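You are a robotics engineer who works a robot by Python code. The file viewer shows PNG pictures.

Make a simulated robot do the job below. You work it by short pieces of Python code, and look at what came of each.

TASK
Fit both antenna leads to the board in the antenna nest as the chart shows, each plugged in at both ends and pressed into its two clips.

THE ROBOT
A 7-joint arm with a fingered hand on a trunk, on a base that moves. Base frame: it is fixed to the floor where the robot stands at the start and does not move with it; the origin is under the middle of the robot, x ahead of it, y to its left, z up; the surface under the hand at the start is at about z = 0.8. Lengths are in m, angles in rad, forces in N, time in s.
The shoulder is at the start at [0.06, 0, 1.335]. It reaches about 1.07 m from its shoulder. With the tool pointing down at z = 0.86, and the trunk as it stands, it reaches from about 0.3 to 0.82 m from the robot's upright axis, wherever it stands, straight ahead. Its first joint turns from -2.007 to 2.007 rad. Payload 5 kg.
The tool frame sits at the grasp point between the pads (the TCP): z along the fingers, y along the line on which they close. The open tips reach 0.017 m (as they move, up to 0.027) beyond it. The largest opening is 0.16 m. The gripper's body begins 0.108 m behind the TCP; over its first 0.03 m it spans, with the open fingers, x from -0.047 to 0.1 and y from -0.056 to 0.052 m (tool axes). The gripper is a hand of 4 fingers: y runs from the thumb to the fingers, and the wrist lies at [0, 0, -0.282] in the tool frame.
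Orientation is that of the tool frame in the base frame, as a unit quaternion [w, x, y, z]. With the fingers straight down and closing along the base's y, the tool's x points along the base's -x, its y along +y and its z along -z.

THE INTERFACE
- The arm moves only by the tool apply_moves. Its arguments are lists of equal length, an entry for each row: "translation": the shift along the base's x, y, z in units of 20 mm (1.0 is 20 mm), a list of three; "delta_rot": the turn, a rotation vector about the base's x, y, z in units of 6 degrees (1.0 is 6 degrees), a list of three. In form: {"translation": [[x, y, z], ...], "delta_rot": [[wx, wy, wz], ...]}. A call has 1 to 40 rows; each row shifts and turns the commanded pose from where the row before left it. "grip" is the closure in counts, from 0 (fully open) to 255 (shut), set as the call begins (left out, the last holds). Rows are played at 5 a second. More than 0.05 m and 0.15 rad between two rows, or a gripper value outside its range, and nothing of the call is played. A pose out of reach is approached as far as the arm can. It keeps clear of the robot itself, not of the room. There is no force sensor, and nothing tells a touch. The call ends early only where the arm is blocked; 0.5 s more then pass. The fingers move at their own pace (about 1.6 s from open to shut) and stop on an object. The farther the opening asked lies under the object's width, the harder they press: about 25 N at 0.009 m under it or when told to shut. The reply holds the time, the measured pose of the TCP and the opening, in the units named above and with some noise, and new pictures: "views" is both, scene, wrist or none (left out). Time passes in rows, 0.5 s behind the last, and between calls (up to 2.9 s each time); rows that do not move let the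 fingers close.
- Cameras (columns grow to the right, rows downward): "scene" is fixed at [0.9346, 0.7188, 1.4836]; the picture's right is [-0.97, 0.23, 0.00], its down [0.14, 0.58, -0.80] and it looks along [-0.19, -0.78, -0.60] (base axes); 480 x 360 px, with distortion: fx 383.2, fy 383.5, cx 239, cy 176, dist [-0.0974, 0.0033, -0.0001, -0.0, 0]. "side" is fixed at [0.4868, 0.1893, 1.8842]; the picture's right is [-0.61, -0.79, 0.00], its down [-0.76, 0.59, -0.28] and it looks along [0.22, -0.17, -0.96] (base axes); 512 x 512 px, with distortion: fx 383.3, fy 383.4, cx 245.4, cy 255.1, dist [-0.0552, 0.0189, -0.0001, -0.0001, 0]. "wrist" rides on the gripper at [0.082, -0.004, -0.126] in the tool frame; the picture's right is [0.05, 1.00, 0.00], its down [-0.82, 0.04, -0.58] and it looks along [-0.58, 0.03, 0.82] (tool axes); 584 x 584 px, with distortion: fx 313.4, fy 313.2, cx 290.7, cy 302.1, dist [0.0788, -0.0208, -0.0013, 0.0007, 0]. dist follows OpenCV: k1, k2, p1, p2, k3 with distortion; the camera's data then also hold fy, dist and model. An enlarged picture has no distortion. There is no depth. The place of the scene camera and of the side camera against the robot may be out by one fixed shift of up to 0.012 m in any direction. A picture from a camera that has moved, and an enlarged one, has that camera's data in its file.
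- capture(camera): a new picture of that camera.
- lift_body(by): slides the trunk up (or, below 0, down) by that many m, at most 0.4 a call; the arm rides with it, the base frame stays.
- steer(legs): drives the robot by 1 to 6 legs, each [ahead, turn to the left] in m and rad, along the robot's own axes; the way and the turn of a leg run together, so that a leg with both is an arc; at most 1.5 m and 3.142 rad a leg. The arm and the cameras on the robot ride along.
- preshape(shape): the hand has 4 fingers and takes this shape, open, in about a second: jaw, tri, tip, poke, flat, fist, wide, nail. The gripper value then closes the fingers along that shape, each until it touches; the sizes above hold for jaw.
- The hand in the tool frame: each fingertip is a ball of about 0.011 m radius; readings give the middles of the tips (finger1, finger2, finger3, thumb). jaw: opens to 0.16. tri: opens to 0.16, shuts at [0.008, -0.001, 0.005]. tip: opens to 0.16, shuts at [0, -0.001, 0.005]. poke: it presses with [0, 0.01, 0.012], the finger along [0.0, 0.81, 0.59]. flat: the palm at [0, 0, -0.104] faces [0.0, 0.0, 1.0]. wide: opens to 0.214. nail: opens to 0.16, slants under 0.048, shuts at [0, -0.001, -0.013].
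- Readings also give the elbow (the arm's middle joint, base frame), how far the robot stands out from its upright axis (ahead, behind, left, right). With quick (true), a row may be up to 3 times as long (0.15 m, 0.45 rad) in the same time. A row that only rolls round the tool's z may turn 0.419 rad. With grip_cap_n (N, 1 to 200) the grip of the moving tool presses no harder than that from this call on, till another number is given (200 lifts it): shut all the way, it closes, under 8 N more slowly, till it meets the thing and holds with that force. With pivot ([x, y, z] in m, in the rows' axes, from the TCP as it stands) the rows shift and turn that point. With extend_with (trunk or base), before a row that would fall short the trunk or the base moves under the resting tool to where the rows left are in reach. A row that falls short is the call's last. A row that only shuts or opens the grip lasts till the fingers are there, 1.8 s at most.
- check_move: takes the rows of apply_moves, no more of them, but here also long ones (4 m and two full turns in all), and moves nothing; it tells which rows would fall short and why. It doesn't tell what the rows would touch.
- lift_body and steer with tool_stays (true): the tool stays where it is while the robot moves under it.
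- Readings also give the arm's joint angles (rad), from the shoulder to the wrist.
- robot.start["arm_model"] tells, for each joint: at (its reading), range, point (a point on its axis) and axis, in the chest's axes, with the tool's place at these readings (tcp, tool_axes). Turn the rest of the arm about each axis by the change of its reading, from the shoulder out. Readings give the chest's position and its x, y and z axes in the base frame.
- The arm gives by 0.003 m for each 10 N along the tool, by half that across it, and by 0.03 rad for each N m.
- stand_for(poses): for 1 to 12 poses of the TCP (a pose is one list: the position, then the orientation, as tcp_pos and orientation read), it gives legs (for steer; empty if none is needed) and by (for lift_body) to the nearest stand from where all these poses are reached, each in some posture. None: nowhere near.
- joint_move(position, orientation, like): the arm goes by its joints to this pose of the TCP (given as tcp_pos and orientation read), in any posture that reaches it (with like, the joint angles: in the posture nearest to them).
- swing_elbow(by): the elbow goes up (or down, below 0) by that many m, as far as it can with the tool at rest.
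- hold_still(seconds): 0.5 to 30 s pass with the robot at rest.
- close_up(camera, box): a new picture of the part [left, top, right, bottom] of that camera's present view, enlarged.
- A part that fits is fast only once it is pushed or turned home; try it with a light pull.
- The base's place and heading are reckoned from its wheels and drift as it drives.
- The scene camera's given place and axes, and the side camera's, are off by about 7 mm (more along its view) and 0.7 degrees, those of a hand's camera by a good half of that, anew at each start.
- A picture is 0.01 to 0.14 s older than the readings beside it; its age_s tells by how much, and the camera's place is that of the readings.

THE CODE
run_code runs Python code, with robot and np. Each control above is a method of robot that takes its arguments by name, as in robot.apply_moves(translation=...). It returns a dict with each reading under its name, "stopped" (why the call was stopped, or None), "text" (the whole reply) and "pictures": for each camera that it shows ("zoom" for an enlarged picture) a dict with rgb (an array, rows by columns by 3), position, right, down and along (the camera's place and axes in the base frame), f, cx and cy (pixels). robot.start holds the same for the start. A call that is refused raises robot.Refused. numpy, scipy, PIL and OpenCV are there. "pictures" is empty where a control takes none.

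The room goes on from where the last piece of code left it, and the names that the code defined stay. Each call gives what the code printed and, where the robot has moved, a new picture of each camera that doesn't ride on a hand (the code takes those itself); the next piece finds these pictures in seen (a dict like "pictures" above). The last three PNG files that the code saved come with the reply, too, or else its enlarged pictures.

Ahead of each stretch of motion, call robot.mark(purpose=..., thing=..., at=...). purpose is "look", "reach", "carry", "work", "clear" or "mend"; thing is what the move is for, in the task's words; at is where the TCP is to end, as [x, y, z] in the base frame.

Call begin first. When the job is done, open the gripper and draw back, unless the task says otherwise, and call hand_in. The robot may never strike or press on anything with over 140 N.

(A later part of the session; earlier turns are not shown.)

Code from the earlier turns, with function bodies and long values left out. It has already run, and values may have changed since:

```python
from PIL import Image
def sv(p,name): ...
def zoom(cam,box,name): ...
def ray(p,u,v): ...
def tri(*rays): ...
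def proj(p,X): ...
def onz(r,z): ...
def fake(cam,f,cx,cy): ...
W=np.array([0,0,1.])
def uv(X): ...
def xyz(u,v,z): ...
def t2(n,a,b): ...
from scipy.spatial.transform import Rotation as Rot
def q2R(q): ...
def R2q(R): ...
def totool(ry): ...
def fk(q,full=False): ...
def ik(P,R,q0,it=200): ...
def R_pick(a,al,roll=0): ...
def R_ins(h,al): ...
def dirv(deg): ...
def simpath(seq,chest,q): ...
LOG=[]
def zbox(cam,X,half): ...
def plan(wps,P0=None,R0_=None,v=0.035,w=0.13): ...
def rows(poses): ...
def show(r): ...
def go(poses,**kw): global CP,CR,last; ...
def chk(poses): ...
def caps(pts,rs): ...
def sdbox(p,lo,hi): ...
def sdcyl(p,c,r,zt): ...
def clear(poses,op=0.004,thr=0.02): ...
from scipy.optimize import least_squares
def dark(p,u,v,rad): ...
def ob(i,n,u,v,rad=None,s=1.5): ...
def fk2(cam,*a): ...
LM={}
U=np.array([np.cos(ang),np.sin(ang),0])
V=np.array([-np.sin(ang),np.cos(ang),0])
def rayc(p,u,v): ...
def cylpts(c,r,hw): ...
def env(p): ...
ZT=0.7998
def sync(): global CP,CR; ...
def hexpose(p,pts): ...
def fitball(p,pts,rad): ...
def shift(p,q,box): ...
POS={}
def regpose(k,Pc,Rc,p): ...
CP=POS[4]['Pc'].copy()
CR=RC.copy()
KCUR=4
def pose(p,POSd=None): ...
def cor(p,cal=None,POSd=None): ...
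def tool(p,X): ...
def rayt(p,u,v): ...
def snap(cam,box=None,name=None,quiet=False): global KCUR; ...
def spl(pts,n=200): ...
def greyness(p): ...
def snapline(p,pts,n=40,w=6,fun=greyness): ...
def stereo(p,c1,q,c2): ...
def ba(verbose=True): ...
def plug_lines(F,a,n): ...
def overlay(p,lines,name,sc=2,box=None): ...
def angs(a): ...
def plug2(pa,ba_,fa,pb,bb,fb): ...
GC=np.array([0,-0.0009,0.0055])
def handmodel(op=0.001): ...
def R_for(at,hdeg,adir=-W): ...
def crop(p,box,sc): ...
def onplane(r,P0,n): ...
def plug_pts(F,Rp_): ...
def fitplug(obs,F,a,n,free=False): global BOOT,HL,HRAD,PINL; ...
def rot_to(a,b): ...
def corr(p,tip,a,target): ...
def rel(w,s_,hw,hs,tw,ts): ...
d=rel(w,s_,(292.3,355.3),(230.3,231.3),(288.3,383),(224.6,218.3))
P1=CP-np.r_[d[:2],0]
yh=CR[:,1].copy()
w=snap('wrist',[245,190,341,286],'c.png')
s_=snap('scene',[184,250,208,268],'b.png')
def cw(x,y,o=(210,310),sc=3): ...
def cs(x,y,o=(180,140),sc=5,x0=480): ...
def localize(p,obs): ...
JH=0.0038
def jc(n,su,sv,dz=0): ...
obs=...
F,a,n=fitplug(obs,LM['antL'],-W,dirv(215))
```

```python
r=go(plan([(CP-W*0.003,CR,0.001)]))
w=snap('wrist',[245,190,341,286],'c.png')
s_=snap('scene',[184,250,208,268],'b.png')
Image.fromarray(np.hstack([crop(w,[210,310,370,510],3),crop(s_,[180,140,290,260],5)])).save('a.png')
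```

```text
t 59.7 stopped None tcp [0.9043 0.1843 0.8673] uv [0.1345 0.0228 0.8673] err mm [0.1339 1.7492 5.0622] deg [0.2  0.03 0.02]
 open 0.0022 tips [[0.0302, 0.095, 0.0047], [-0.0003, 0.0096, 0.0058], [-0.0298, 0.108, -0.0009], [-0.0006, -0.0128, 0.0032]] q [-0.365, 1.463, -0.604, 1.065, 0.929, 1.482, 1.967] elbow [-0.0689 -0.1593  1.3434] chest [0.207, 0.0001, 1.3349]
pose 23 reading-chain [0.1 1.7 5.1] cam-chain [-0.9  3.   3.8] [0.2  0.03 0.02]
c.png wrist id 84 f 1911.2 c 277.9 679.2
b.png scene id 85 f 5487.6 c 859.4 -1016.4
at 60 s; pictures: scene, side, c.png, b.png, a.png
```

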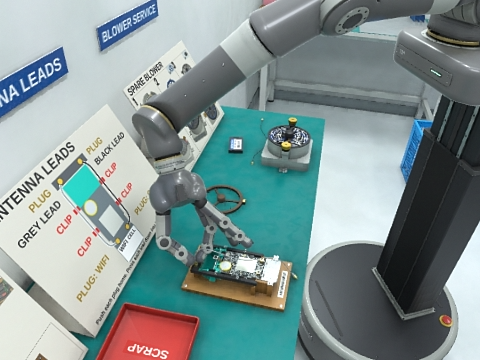

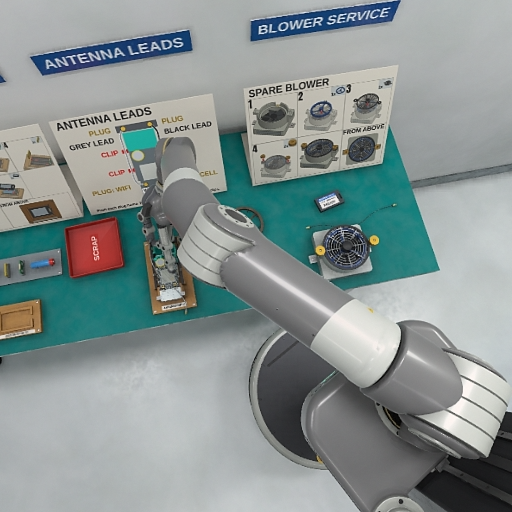

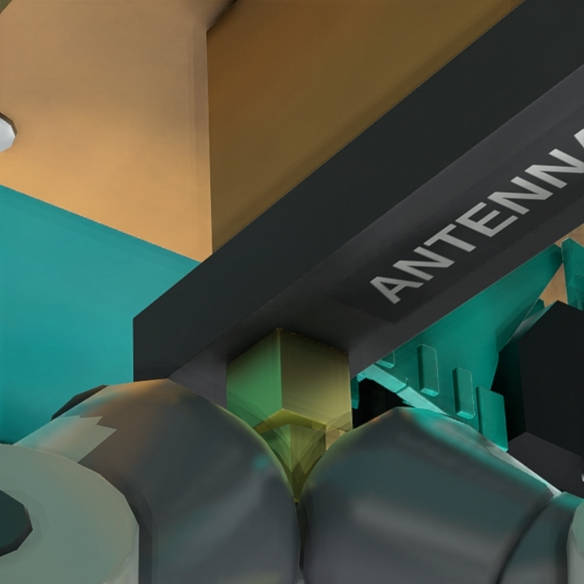

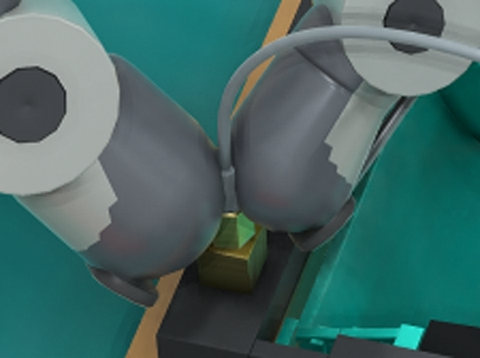

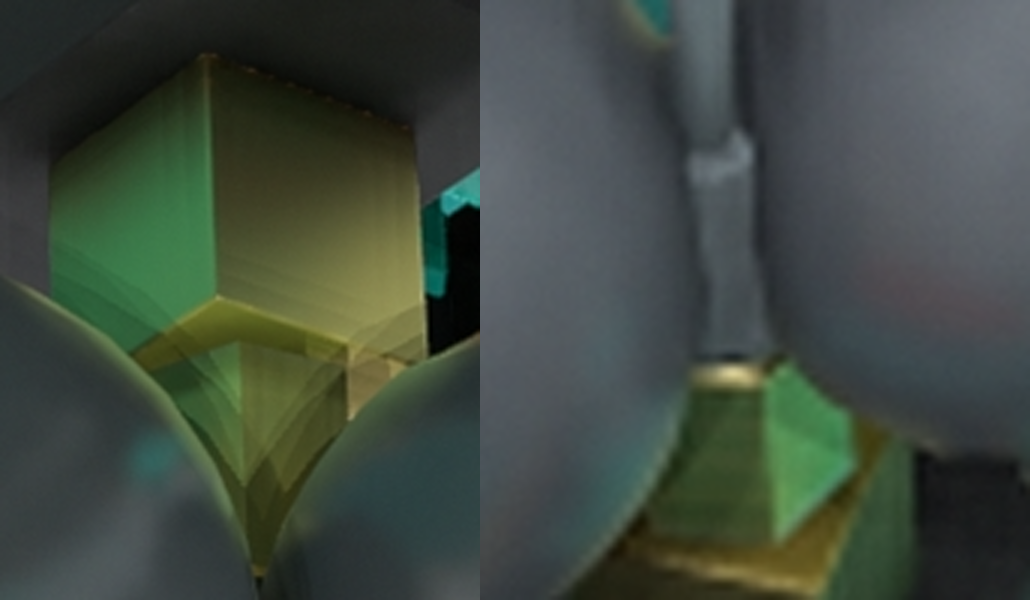

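```python
r=go(plan([(CP+W*0.0068,CR,0.002)]))
w=snap('wrist',[245,190,341,286],'c.png')
s_=snap('scene',[184,250,208,268],'b.png')
Image.fromarray(np.hstack([crop(w,[210,310,370,510],3),crop(s_,[180,140,290,260],5)])).save('a.png')
```

```text
t 61.4 stopped None tcp [0.903  0.1842 0.8712] uv [0.1334 0.0221 0.8712] err mm [-1.1661  1.6492  2.1622] deg [-0.16  0.16  0.07]
 open 0.0005 tips [[0.0305, 0.1001, 0.0018], [0.0001, 0.0094, 0.0067], [-0.0289, 0.1106, -0.003], [-0.0001, -0.0127, 0.0039]] q [-0.368, 1.449, -0.606, 1.08, 0.922, 1.482, 1.967] elbow [-0.0702 -0.1591  1.3458] chest [0.2094, 0.0004, 1.3345]
pose 24 reading-chain [-1.2  1.6  2.2] cam-chain [-1.4  1.   3.4] [-0.16  0.16  0.07]
c.png wrist id 86 f 1911.2 c 277.9 679.2
b.png scene id 87 f 5487.6 c 859.4 -1016.4
at 61 s; pictures: scene, side, c.png, b.png, a.png
```

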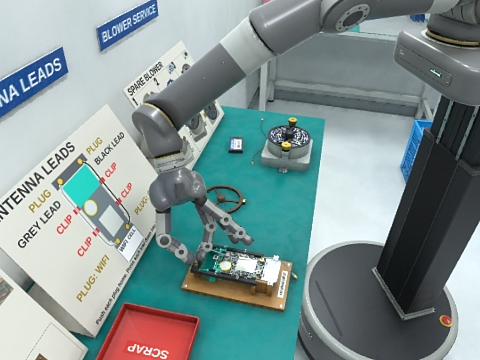

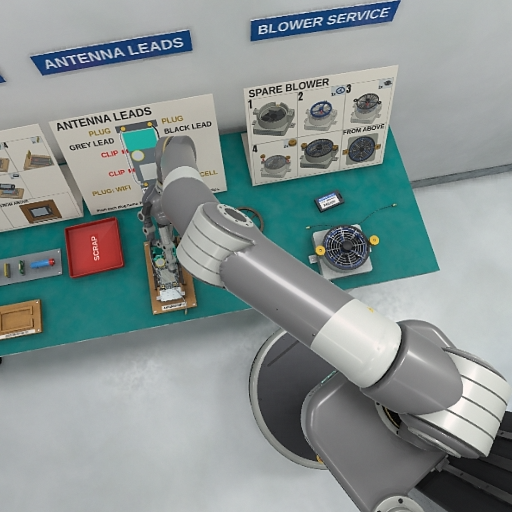

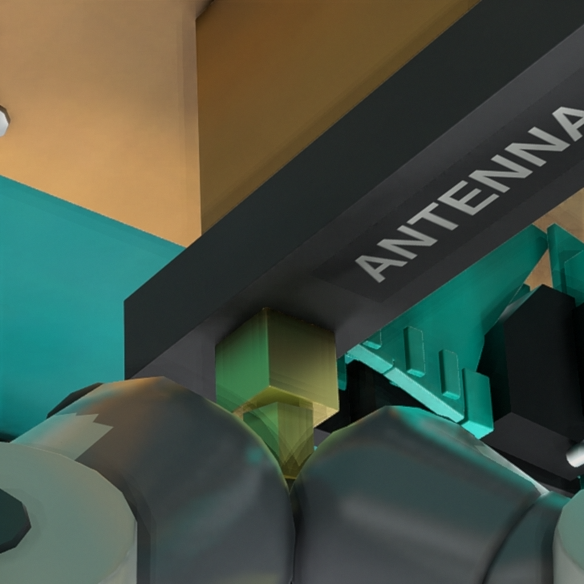

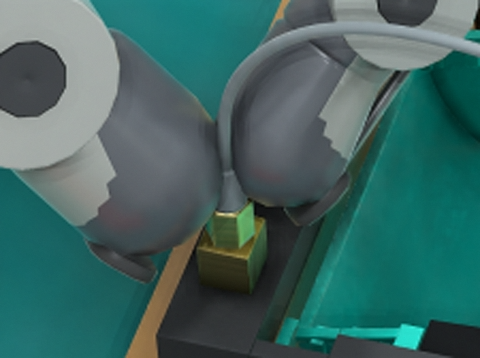

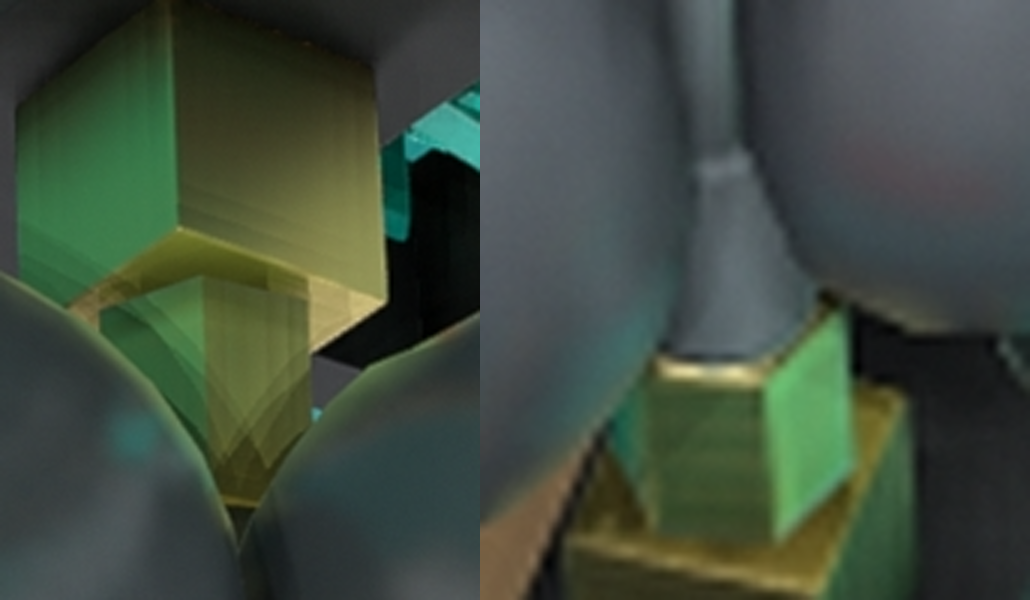

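```python
Pb=CP-CR[:,2]*0.06-dirv(125)*0.015
robot.mark(purpose='clear',thing='grey lead, far plug',at=[float(x) for x in Pb])
r=go([(CP.copy(),CR.copy())],grip=226)
r=go(plan([(CP-CR[:,2]*0.015-dirv(125)*0.008,CR,0.01),(Pb,CR,0.025)]))
snap('scene',[160,215,320,320],'a.png')
snap('scene',[277,262,309,286],'b.png')
snap('side',[170,290,202,322],'c.png')
```

```text
t 63.0 stopped None tcp [0.9038 0.1838 0.8693] uv [0.1343 0.0221 0.8693] err mm [-0.3661  1.2492  0.2622] deg [ 0.03 -0.    0.1 ]
 open 0.0179 tips [[0.0295, 0.1243, -0.0151], [0.0, 0.0194, 0.0058], [-0.0299, 0.1225, -0.0125], [0.0002, -0.0213, 0.0036]] q [-0.368, 1.452, -0.604, 1.079, 0.923, 1.48, 1.965] elbow [-0.0708 -0.1583  1.3462] chest [0.2093, 0.0007, 1.3345]
t 64.6 stopped None tcp [0.9118 0.1363 0.9222] uv [ 0.1631 -0.0165  0.9222] err mm [-2.2677  0.7551  3.1119] deg [0.05 0.02 0.02]
 open 0.0179 tips [[0.0295, 0.1243, -0.0151], [0.0, 0.0194, 0.0058], [-0.0299, 0.1225, -0.0125], [0.0002, -0.0213, 0.0036]] q [-0.311, 1.368, -0.627, 1.114, 0.826, 1.569, 1.913] elbow [-0.0585 -0.1768  1.378 ] chest [0.2093, 0.0009, 1.3345]
pose 25 reading-chain [-2.3  0.8  3.1] cam-chain [-2.2  2.2  1.1] [0.05 0.02 0.02]
a.png scene id 88 f 1128.8 c 236.9 -94.3
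b.png scene id 89 f 5487.6 c -540.9 -1235.9
c.png side id 90 f 5654.8 c 1134.6 -497.4
at 65 s; pictures: scene, side, a.png, b.png, c.png
```

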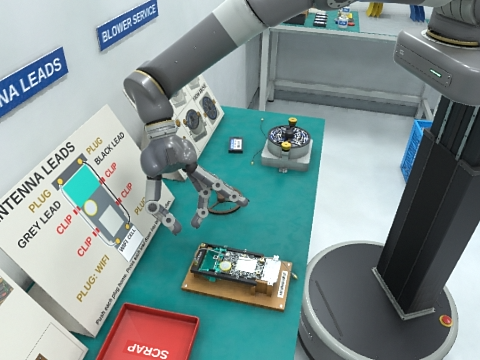

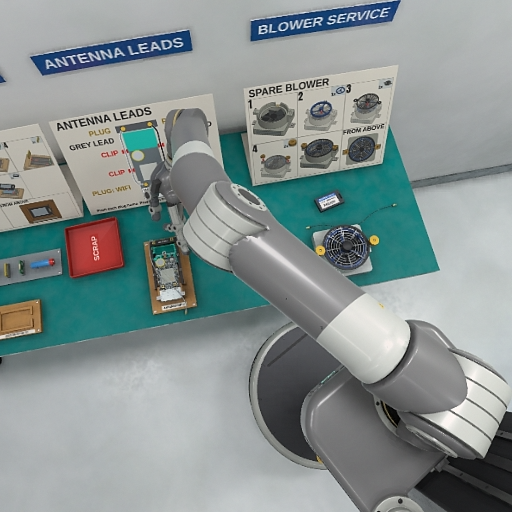

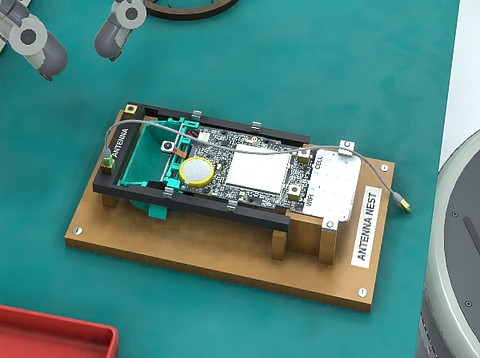

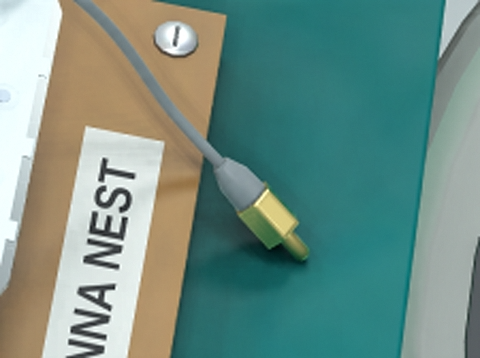

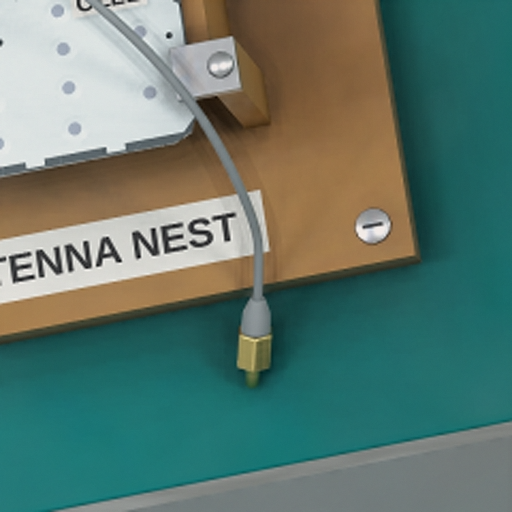

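```python
Bn,e=tri(rayc(LOG[89],221,164),rayc(LOG[90],258,298));Tn,e2=tri(rayc(LOG[89],303,255),rayc(LOG[90],252,383));print(uv(Bn),e,uv(Tn),e2,np.linalg.norm(Tn-Bn),angs(Tn-Bn))
snap('side',[135,230,220,315],'a.png')
snap('scene',[180,235,240,280],'b.png')
```

```text
[-0.0654 -0.0316  0.8102] [0.00020504102836638296, 0.0002050410283664412] [-0.0793 -0.0267  0.7993] [0.00023029721787202383, 0.00023029721787177132] 0.018380067446092222 az 160.7 droop 36.4
a.png side id 91 f 2291.7 c 663.9 151.3
b.png scene id 92 f 2995.2 c 469.0 -461.9
at 65 s; pictures: a.png, b.png
```

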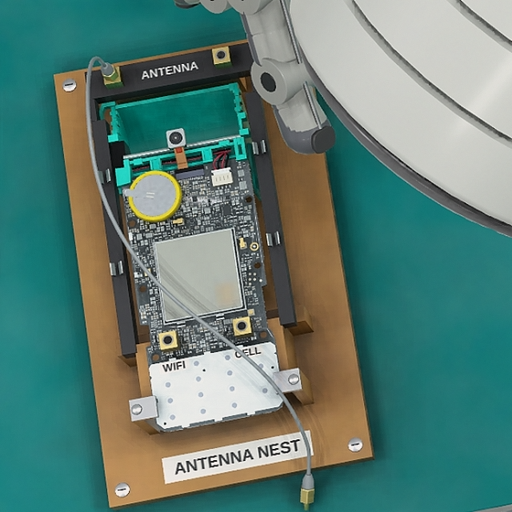

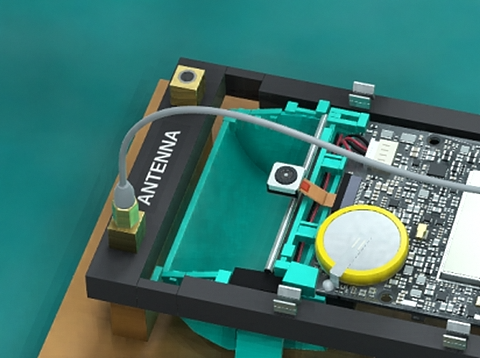

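```python
c1=snapline(LOG[89],[(221,163),(200,140),(170,108),(140,68),(112,32),(85,3)],14,8,lambda p:p['rgb'][...,2].astype(float)-0.0*p['rgb'][...,0])
c1=spl([(221,163),(200,140),(170,108),(140,68),(112,32),(85,3)],14)
c2=[(258,298),(258,262),(253,225),(239,185),(219,146),(195,108),(168,76),(135,42),(92,2)]
CC=[x[0] for x in stereo(LOG[89],c1,LOG[90],c2) if x]
for x in CC: print(uv(x),round(np.linalg.norm(x-Bn),4))
for n_,(pa,pb) in dict(plate=((226,14),(421,259))).items():
    print(uv(tri(rayc(LOG[89],*pa),rayc(LOG[90],*pb))[0]))
for a_ in[(0,176),(100,158),(180,142),(194,128)]: print(uv(onz(rayc(LOG[90],*a_),0.847)))
```

```text
[-0.0638 -0.0321  0.812 ] 0.0024
[-0.0619 -0.0326  0.8135] 0.0049
[-0.06   -0.0331  0.815 ] 0.0073
[-0.0581 -0.0335  0.8167] 0.0099
[-0.0563 -0.0339  0.8185] 0.0125
[-0.0546 -0.0341  0.8207] 0.0152
[-0.0529 -0.0342  0.823 ] 0.018
[-0.0513 -0.0343  0.8254] 0.0209
[-0.0497 -0.0342  0.828 ] 0.0238
[-0.048  -0.034   0.8305] 0.0268
[-0.0462 -0.0337  0.8331] 0.0299
[-0.0445 -0.0334  0.8357] 0.033
[-0.0426 -0.0329  0.8383] 0.0361
[-0.0629 -0.0628  0.8074]
[-0.0402  0.007   0.847 ]
[-0.0404 -0.0115  0.847 ]
[-0.0403 -0.0263  0.847 ]
[-0.0382 -0.0293  0.847 ]
at 65 s; pictures: none, as the robot has not moved
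```

```python
_env=env
def env(p):
    E=_env(p);E['plate']=sdbox(p,[-0.063,-0.0628,ZT],[0.153,0.0628,0.808]);E['board']=sdbox(p,[-0.0405,-0.03,ZT],[0.125,0.03,0.848]);return E
Xc=xyz(-0.0546,-0.0342,0.8232)
for az,le in((0,0),(0,5),(6,3)):
    Rp=R_pick(dirv(az),le);Pp=Xc-Rp@GC
    clear([(Pp+W*z,Rp) for z in(0,0.01,0.02,0.03,0.04)],0.018,0.008)
Rp=R_pick(dirv(3),5);Pp=Xc-Rp@GC
Rmid=Rot.from_rotvec(0.6*Rot.from_matrix(Rp@CR.T).as_rotvec()).as_matrix()@CR
ps=plan([(xyz(0.04,-0.035,0.935),Rmid),(Pp+W*0.085-U*0.008,Rp,0.03),(Pp+W*0.035-U*0.004,Rp,0.02)]);clear(ps,0.018);chk(ps)
```

```text
clear {('nails', 'plate'): (0.0015, 0), ('thtip', 'plate'): (0.004, 0), ('thtip', 'board'): (0.0019, 2), ('ftip', 'plate'): (0.0038, 0), ('th', 'board'): (0.0011, 1)}
clear {('nails', 'plate'): (0.001, 0), ('nails', 'board'): (0.0069, 0), ('thtip', 'plate'): (0.004, 0), ('thtip', 'board'): (0.002, 2), ('ftip', 'plate'): (0.0038, 0), ('th', 'board'): (0.0021, 1)}
clear {('nails', 'plate'): (0.0012, 0), ('thtip', 'plate'): (0.004, 0), ('thtip', 'board'): (0.0041, 0), ('ftip', 'plate'): (0.0038, 0), ('th', 'board'): (0.0043, 0)}
clear {('nails', 'board'): (0.0122, 12), ('thtip', 'board'): (0.0101, 12), ('thtip', 'clamp'): (0.019, 12), ('ftip', 'board'): (0.0197, 12), ('ftip', 'clamp'): (0.018, 12)}
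every row is in reach
fingertips at the last pose, as now bent (base frame): [[0.681, 0.098, 0.883], [0.698, 0.204, 0.86], [0.627, 0.124, 0.875], [0.715, 0.242, 0.862]]
at 65 s; pictures: scene, side
```

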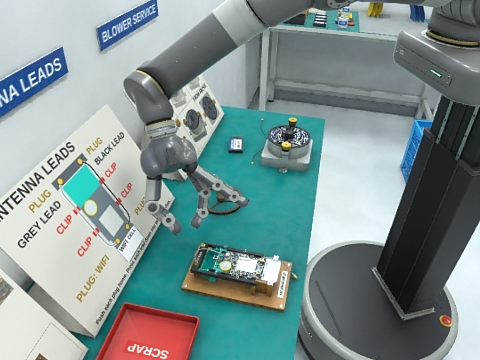

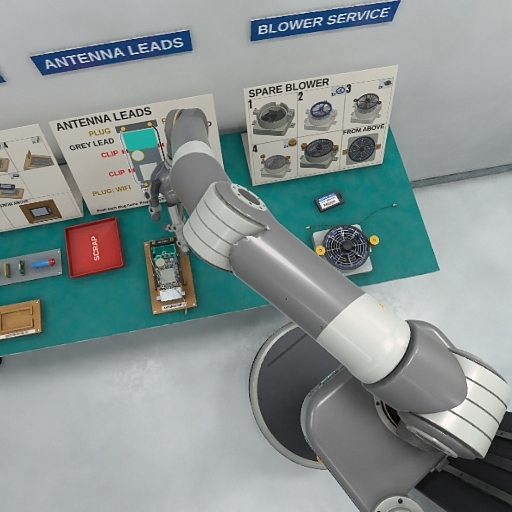

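```python
Rp=R_pick(dirv(5),3);Pp=Xc-Rp@GC
Rmid=Rot.from_rotvec(0.6*Rot.from_matrix(Rp@CR.T).as_rotvec()).as_matrix()@CR
ps=plan([(xyz(0.04,-0.035,0.935),Rmid),(Pp+W*0.075-U*0.010,Rp,0.03),(Pp+W*0.022-U*0.005,Rp,0.018)]);clear(ps,0.018)
robot.mark(purpose='reach',thing='grey lead, near end',at=[float(x) for x in Pp])
r=go(ps)
w=snap('wrist',[200,150,380,330],'a.png')
w2=snap('wrist',[245,200,341,296],'b.png')
snap('scene',[250,240,330,300],'c.png')
```

```text
clear {('nails', 'board'): (0.0146, 12), ('thtip', 'board'): (0.0087, 12), ('thtip', 'clamp'): (0.0192, 12), ('ftip', 'board'): (0.0185, 12), ('ftip', 'clamp'): (0.0175, 12), ('th', 'board'): (0.0129, 12)}
t 67.7 stopped None tcp [0.7061 0.2234 0.8516] uv [-0.0597 -0.0327  0.8516] err mm [1.2139 2.1416 0.9075] deg [ 0.02  0.08 -0.05]
 open 0.0179 tips [[0.0295, 0.1243, -0.0151], [0.0, 0.0194, 0.0058], [-0.0299, 0.1225, -0.0125], [0.0002, -0.0213, 0.0036]] q [-0.99, 1.143, -0.565, 1.885, 1.129, 0.565, 1.316] elbow [-0.2856 -0.0666  1.4641] chest [0.2077, 0.001, 1.3362]
pose 26 reading-chain [1.2 2.1 0.9] cam-chain [0.  3.9 0.4] [ 0.02  0.08 -0.05]
a.png wrist id 93 f 1023.4 c 294.3 490.3
b.png wrist id 94 f 1911.2 c 277.9 619.0
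c.png scene id 95 f 2220.4 c -59.9 -371.5
at 68 s; pictures: scene, side, a.png, b.png, c.png
```

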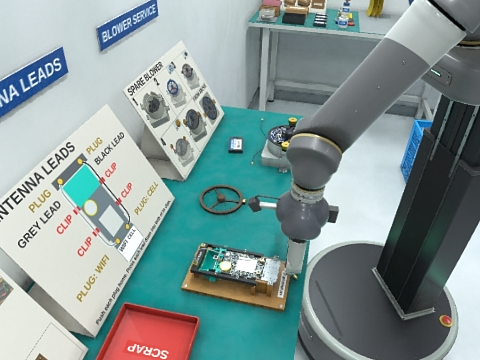

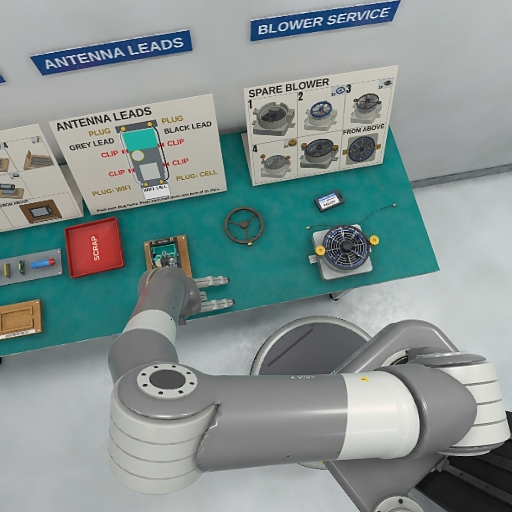

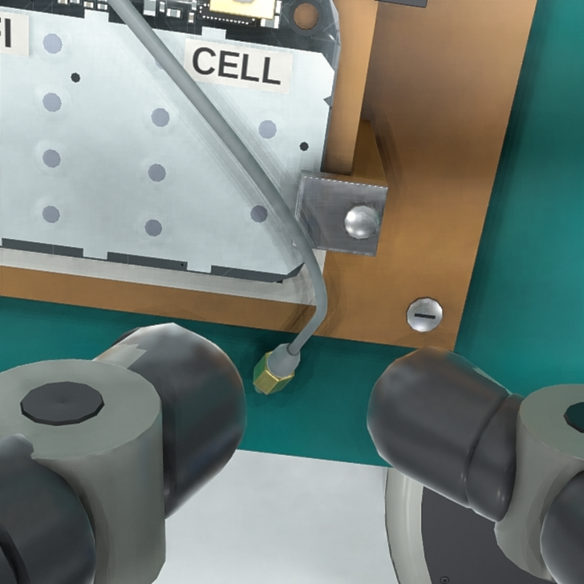

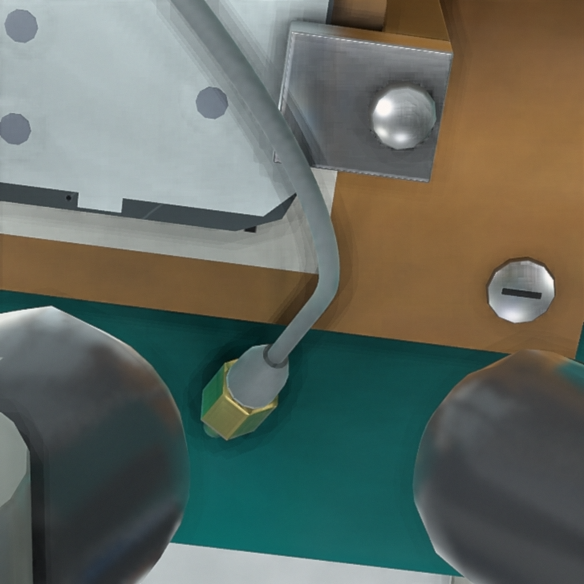

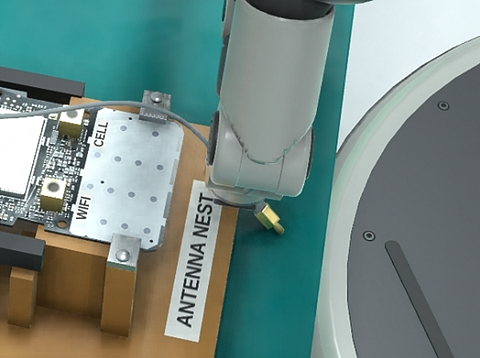

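```python
localize(w2,[(LM['clampR'],(404,116)),(LM['sNR'],(521,290))])
c2=[(275,357),(295,335),(318,305),(329,275),(324,230),(305,185),(270,122),(230,62),(188,3)]
CC2=[x[0] for x in stereo(LOG[89],c1,w2,c2) if x]
for x in CC2: print(uv(x),round(np.linalg.norm(x-Bn),4),tool(w2,x))
for x in CC[:10]: print(proj(cor(w2),x),end='')
print(proj(cor(w2),Bn))
print(fitball(w,[(170,323),(205,340),(232,364),(243,392),(245,415),(238,443),(222,468)],-0.012))
print(fitball(w,[(430,347),(400,358),(378,378),(369,403),(368,425),(378,450),(400,470)],0.010))
print(uv(pose(w2)[0]),uv(CP))
```

```text
loc [1.92 1.01 2.74] [-1.9  0.8  2.5 -1.1  1.   0.5  1.4]
[-0.0637 -0.0317  0.8125] 0.0028 [-0.0069 -0.0009  0.0409]
[-0.0618 -0.0324  0.8137] 0.005 [-0.005   0.0001  0.0398]
[-0.0599 -0.0332  0.8149] 0.0074 [-0.0031  0.0009  0.0386]
[-0.0581 -0.0337  0.8165] 0.0098 [-0.0012  0.0016  0.0372]
[-0.0563 -0.034   0.8184] 0.0125 [0.0006 0.002  0.0353]
[-0.0546 -0.034   0.8208] 0.0153 [0.0024 0.0022 0.033 ]
[-0.0529 -0.034   0.8234] 0.0182 [0.0042 0.0023 0.0306]
[-0.0513 -0.0339  0.8259] 0.0212 [0.006  0.0024 0.0281]
[-0.0496 -0.0337  0.8285] 0.0242 [0.0078 0.0024 0.0256]
[-0.048  -0.0336  0.8311] 0.0272 [0.0096 0.0024 0.0231]
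[-0.0462 -0.0333  0.8337] 0.0303 [0.0115 0.0023 0.0206]
[-0.0444 -0.033   0.8362] 0.0333 [0.0134 0.0021 0.0182]
[-0.0426 -0.0326  0.8387] 0.0364 [0.0154 0.0018 0.0158]
[286.8664 347.1457][294.8369 336.7795][302.4078 326.1382][309.453  315.9193][315.8465 306.8355][321.4201 299.7657][326.0601 293.0412][329.7332 287.3103][332.2559 280.9441][333.8442 274.2724][279.2773 353.7019]
(array([-0.0224,  0.0041,  0.0132]), np.float64(0.00031841132542977796))
(array([0.0202, 0.0067, 0.0103]), np.float64(0.0001255084368511801))
[-0.0589 -0.0322  0.8537] [-0.0598 -0.0351  0.8507]
at 68 s; pictures: none, as the robot has not moved
```

```python
Pg=CP+CR@np.array([0.0035,0.0026,0.0248])
r=go(plan([(Pg+W*0.008-U*0.001,CR,0.01),(Pg,CR,0.004)]))
w2=snap('wrist',[245,215,341,311],'b.png')
snap('scene',[265,255,315,293],'c.png')
```

```text
t 68.9 stopped None tcp [0.7079 0.2182 0.8291] uv [-0.0557 -0.0365  0.8291] err mm [-0.4489  1.1539  2.9904] deg [ 0.11 -0.06  0.07]
 open 0.018 tips [[0.0295, 0.1243, -0.0151], [0.0, 0.0194, 0.0058], [-0.0299, 0.1225, -0.0125], [0.0002, -0.0213, 0.0036]] q [-0.953, 1.187, -0.531, 1.855, 1.176, 0.534, 1.281] elbow [-0.2719 -0.0681  1.4503] chest [0.2075, 0.0011, 1.3363]
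pose 27 reading-chain [-0.4  1.2  3. ] cam-chain [-0.9  3.1  2.6] [ 0.11 -0.06  0.07]
b.png wrist id 96 f 1911.2 c 277.9 528.7
c.png scene id 97 f 3500.1 c -231.1 -724.3
at 69 s; pictures: scene, side, b.png, c.png
```

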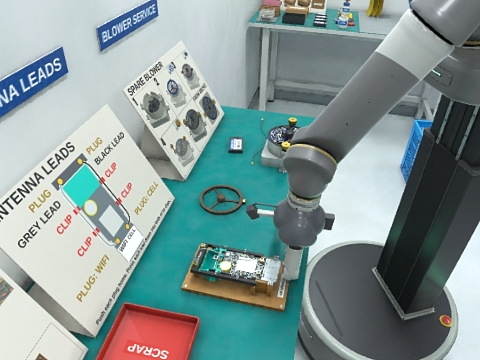

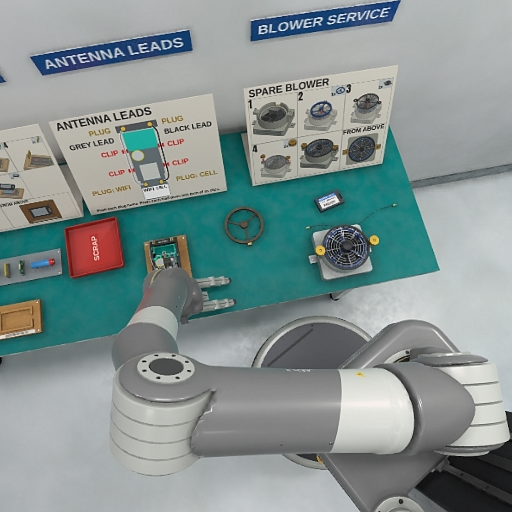

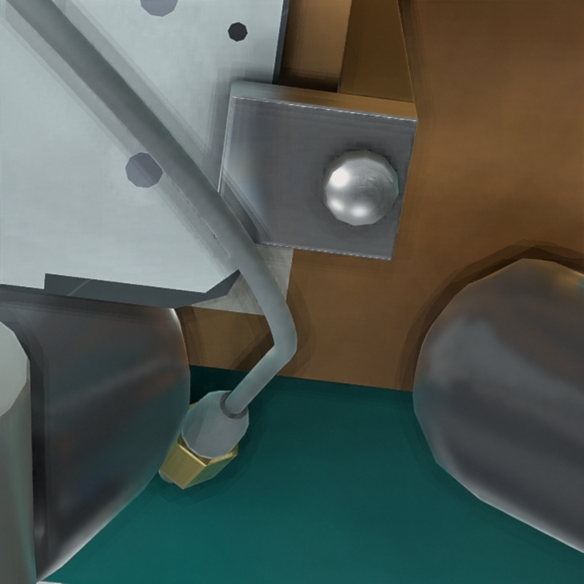

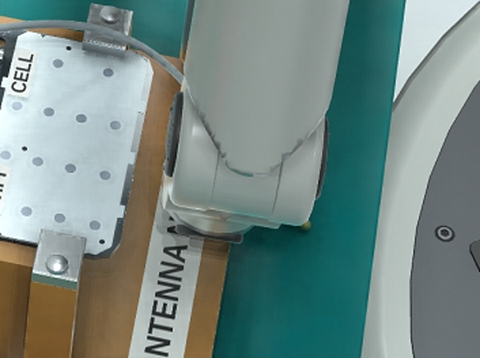

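```python
localize(w2,[(LM['clampR'],(361,187)),(Bn,(233,406))])
for x in CC2[2:9]: print(round(np.linalg.norm(x-Bn),4),tool(w2,x),proj(cor(w2),x))
print(uv(pose(w2)[0]),uv(CP),proj(cor(w2),pose(w2)[0]+pose(w2)[1]@GC))
```

```text
loc [-1.    1.27 -0.96] [-1.  -0.4  1.4  0.6 -0.5  0.6 -0.5]
0.0074 [-0.0034 -0.003   0.0112] [259.2076 380.3154]
0.0098 [-0.0015 -0.0024  0.0097] [267.9325 370.2612]
0.0125 [ 0.0004 -0.0019  0.0079] [273.6659 362.7889]
0.0153 [ 0.0022 -0.0018  0.0056] [276.82   358.1238]
0.0182 [ 0.004  -0.0017  0.0031] [278.9846 354.5696]
0.0212 [ 0.0057 -0.0016  0.0006] [280.714  351.0575]
0.0242 [ 0.0075 -0.0016 -0.0019] [281.8404 347.3281]
[-0.0569 -0.036   0.8263] [-0.0548 -0.0373  0.8261] [285.9105 381.8838]
at 69 s; pictures: none, as the robot has not moved
```

```python
r=go(plan([(CP+CR@np.array([0.0017,-0.0005,-0.0002]),CR,0.004)]))
r=go([(CP.copy(),CR.copy())],grip=255,grip_cap_n=8)
w2=snap('wrist',[245,215,341,311],'b.png')
snap('scene',[265,255,315,293],'c.png')
```

```text
t 69.3 stopped None tcp [0.7095 0.2185 0.8289] uv [-0.0544 -0.0355  0.8289] err mm [-0.6002  1.6253  2.5017] deg [ 0.11 -0.06  0.07]
 open 0.0179 tips [[0.0295, 0.1243, -0.0151], [0.0, 0.0194, 0.0058], [-0.0299, 0.1225, -0.0125], [0.0002, -0.0213, 0.0036]] q [-0.951, 1.189, -0.534, 1.85, 1.171, 0.539, 1.285] elbow [-0.2697 -0.0664  1.4474] chest [0.208, 0.0011, 1.3361]
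t 70.6 stopped None tcp [0.7111 0.2193 0.8313] uv [-0.0534 -0.034   0.8313] err mm [0.9998 2.4253 4.9017] deg [ 0.22 -0.08 -0.04]
 open 0.0 tips [[0.0295, 0.1243, -0.0151], [0.0001, 0.0082, 0.0083], [-0.03, 0.1212, -0.0104], [-0.0006, -0.0094, 0.0054]] q [-0.951, 1.187, -0.534, 1.85, 1.169, 0.539, 1.285] elbow [-0.2707 -0.0671  1.4497] chest [0.2077, 0.001, 1.3362]
pose 28 reading-chain [1.  2.4 4.9] cam-chain [-0.6  3.1  3.9] [ 0.22 -0.08 -0.04]
b.png wrist id 98 f 1911.2 c 277.9 528.7
c.png scene id 99 f 3500.1 c -231.1 -724.3
at 71 s; pictures: scene, side, b.png, c.png
```

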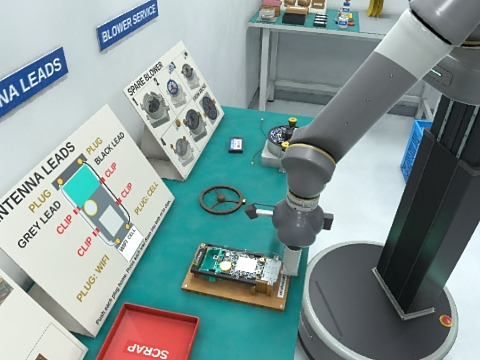

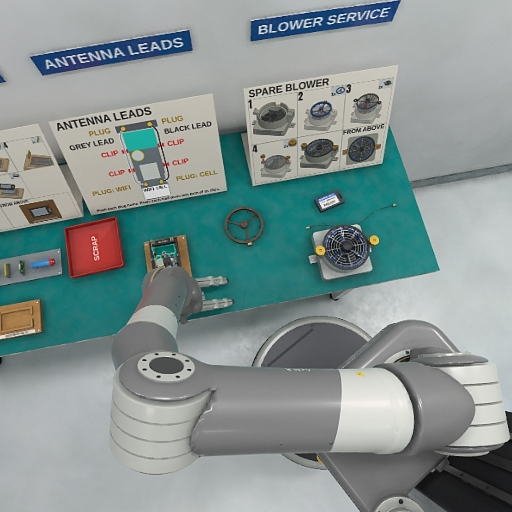

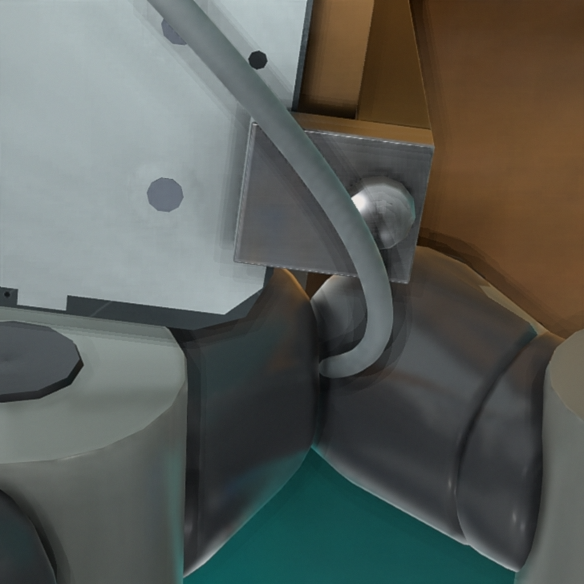

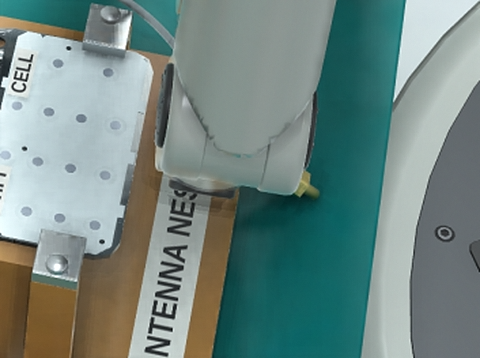

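```python
Ri=R_ins(dirv(15),42)
Ph=xyz(-0.004,0.008,0.915)
Rmid=Rot.from_rotvec(0.45*Rot.from_matrix(Ri@CR.T).as_rotvec()).as_matrix()@CR
ps=plan([(CP+W*0.02-U*0.005,CR,0.01),(xyz(-0.055,-0.022,0.895),Rmid,0.015),(Ph,Ri,0.015)]);clear(ps[1:],0.0,0.012);chk(ps)
robot.mark(purpose='carry',thing='grey lead, near plug',at=[float(x) for x in xyz(0,0.012,0.885)])
r=go(ps)
w=snap('wrist',[200,150,380,330],'a.png')
s_=snap('scene',[235,230,295,275],'b.png')
s2=snap('side',[135,235,220,320],'c.png')
```

```text
clear {('nails', 'board'): (0.0041, 5), ('thtip', 'board'): (0.0036, 3), ('ftip', 'board'): (0.0111, 0), ('th', 'board'): (0.005, 0), ('thtip', 'clamp'): (0.011, 4)}
would fall short: row 26, 27 (row 26: joint 5, 7 at its end (1 is at the shoulder); short by 0.004 m and 0.14 rad; another posture of the arm reaches the last pose; with extend_with the robot looks for a place from which the rows are in reach)
fingertips at the last pose, as now bent (base frame): [[0.774, 0.351, 0.898], [0.781, 0.243, 0.912], [0.815, 0.341, 0.941], [0.776, 0.227, 0.913]]
time: 76.5
tcp_pos: [0.7507, 0.2351, 0.9084]
orientation: [0.373, -0.207, 0.903, -0.044]
opening: 0.0
shape: tip
fingertips: [[0.0309, 0.0954, 0.0044], [0.0004, 0.0074, 0.0072], [-0.0297, 0.0937, 0.0041], [0.0003, -0.0076, 0.005]]
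joint angles: [-1.525, 1.395, -0.819, 2.206, 2.852, 0.719, 2.464]
elbow: [0.3116, 0.3817, 1.3753]
joints allow a turn about the tool's z of: [0.524, -1.222]
trunk travel left (down, up): [-0.942, 0.048]
robot x, y, heading: [0.2077, 0.0026, -0.002]
stands out: [0.57, 0.302, 0.464, 0.345]
chest position: [0.2085, 0.0008, 1.3346]
chest axes: [[1.0, -0.0041, 0.0002], [0.0041, 1.0, -0.0005], [-0.0002, 0.0005, 1.0]]
stopped in row 24: the arm was blocked; the commanded pose is now the measured one
t 76.5 stopped stopped in row 24: the arm was blocked; the commanded pose is now the measured one tcp [0.7507 0.2351 0.9084] uv [-0.0253 -0.0019  0.9084] err mm [-23.5111   0.8768  -6.6   ] deg [-14.08   4.6   31.81]
 open 0.0 tips [[0.0309, 0.0954, 0.0044], [0.0004, 0.0074, 0.0072], [-0.0297, 0.0937, 0.0041], [0.0003, -0.0076, 0.005]] q [-1.525, 1.395, -0.819, 2.206, 2.852, 0.719, 2.464] elbow [-0.483  -0.0715  1.3753] chest [0.2085, 0.0008, 1.3346]
pose 29 reading-chain [-23.5   0.9  -6.6] cam-chain [-15.3 -33.5   2.2] [-14.08   4.6   31.81]
a.png wrist id 100 f 1023.4 c 294.3 490.3
b.png scene id 101 f 3006.9 c 34.1 -424.4
c.png side id 102 f 2291.7 c 663.9 121.3
at 77 s; pictures: scene, side, a.png, b.png, c.png
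```

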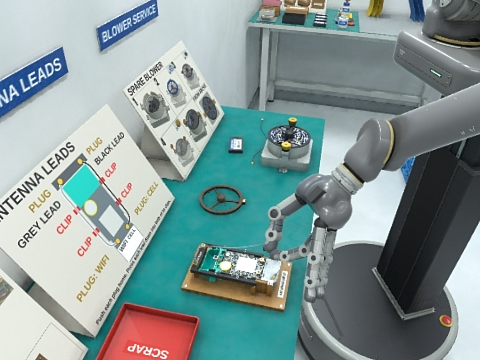

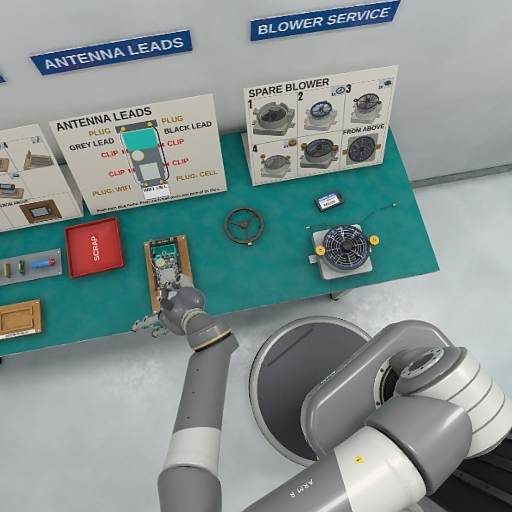

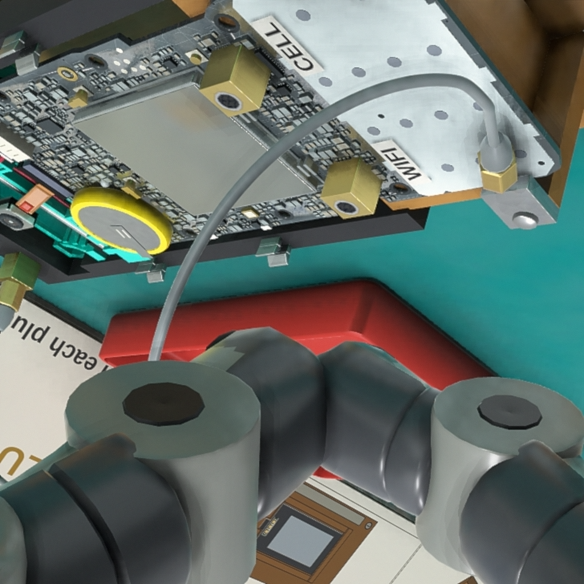

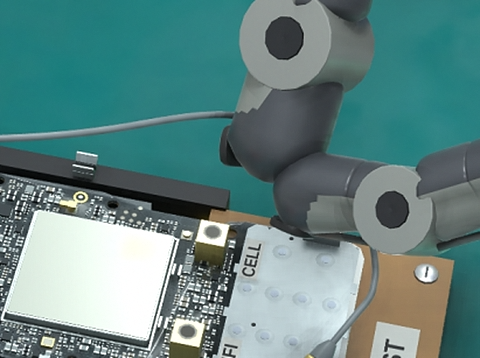

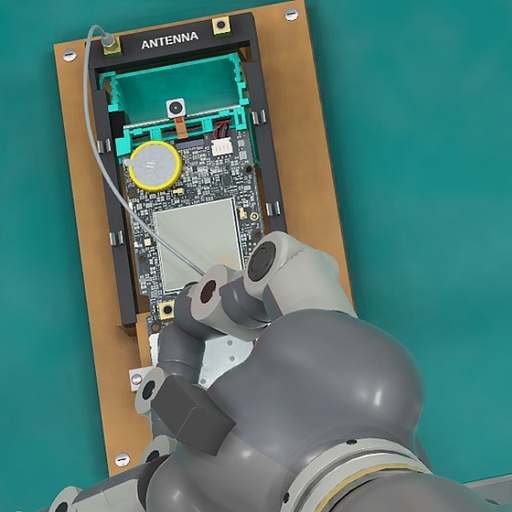

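```python
sync();POS[KCUR]['t']=None
w=snap('wrist',None,'a.png')
s_=snap('scene',[180,215,320,320],'b.png')
w2=snap('wrist',[280,150,400,270],'c.png')
def safe(poses):
    for i in range(0,1):
        T,D=rows(poses[:40]);r=robot.check_move(translation=T,delta_rot=D)
        if 'every row is in reach' not in r['text']: raise RuntimeError(r['text'])
    tot=np.degrees(np.linalg.norm(Rot.from_matrix(poses[-1][1]@CR.T).as_rotvec()));print('rows',len(poses),'net turn',round(tot,1))
```

```text
pose 30 reading-chain [0. 0. 0.] cam-chain [-0.9  1.  -0.6] [0. 0. 0.]
a.png wrist id 103 f 313.4 c 290.7 302.1
b.png scene id 104 f 1275.1 c 202.5 -129.8
c.png wrist id 105 f 1540.1 c 52.5 737.0
at 80 s; pictures: a.png, b.png, c.png
```

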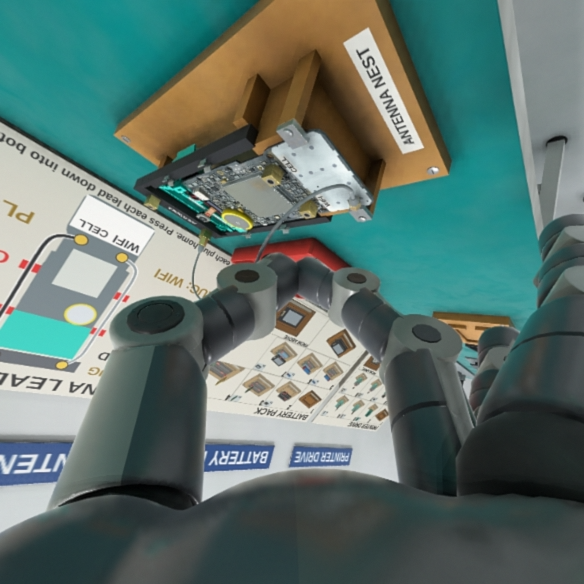

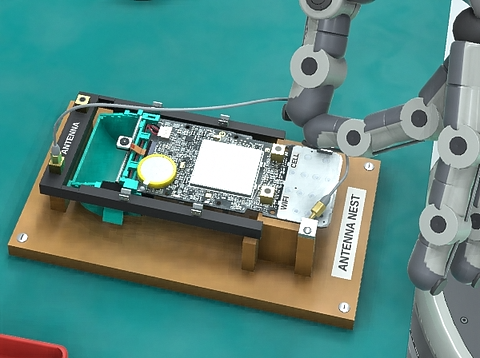

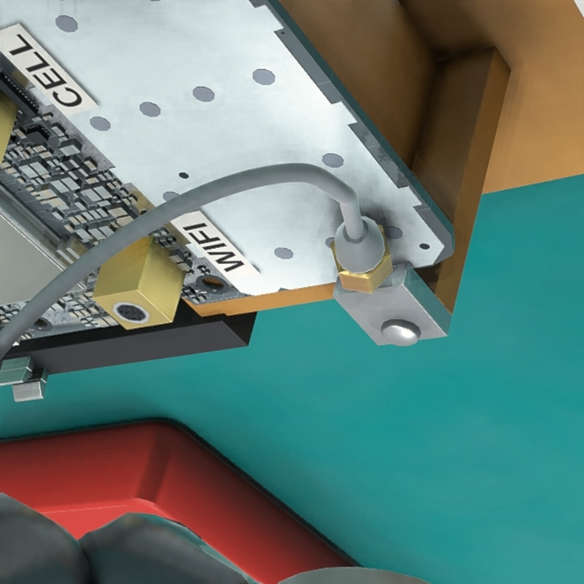

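```python
s_=snap('scene',[258,262,290,286],'a.png')
w=snap('wrist',[200,150,380,330],'b.png')
```

```text
a.png scene id 106 f 5487.6 c -265.7 -1234.0
b.png wrist id 107 f 1023.4 c 294.3 490.3
at 82 s; pictures: a.png, b.png
```

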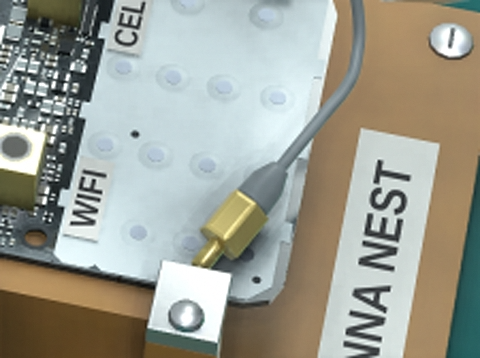

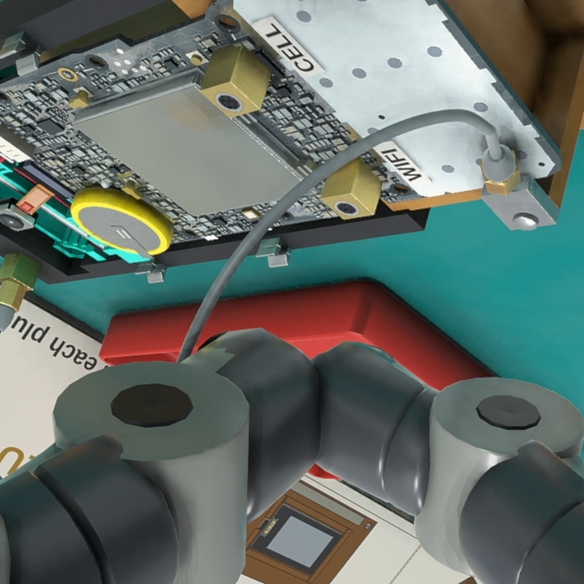

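```python
w=snap('wrist',[200,150,380,330],'a.png')
s_=snap('scene',[180,215,320,320],'b.png')
s3=snap('scene',[258,262,290,286])
s2=snap('side',[135,235,220,320],'c.png')
localize(w,[(LM['wifi'],dark(w,345,208,9)),(LM['cell'],dark(w,229,100,9)),(LM['clampL'],(525,220))])
print(shift(LOG[107],w,[330,100,530,200]),shift(LOG[106],s3,[190,150,300,270]))
```

```text
a.png wrist id 108 f 1023.4 c 294.3 490.3
b.png scene id 109 f 1275.1 c 202.5 -129.8
None scene id 110 f 5487.6 c -265.7 -1234.0
c.png side id 111 f 2291.7 c 663.9 121.3
loc [-1.11 -1.48 -0.62] [-0.2  1.5 -0.6  1.4  0.8 -3.  -0.6 -0.7 -0.3]
(np.float32(-0.0), np.float32(-0.0), 1.0) (np.float32(0.4), np.float32(0.2), 0.99)
at 85 s; pictures: a.png, b.png, c.png
```

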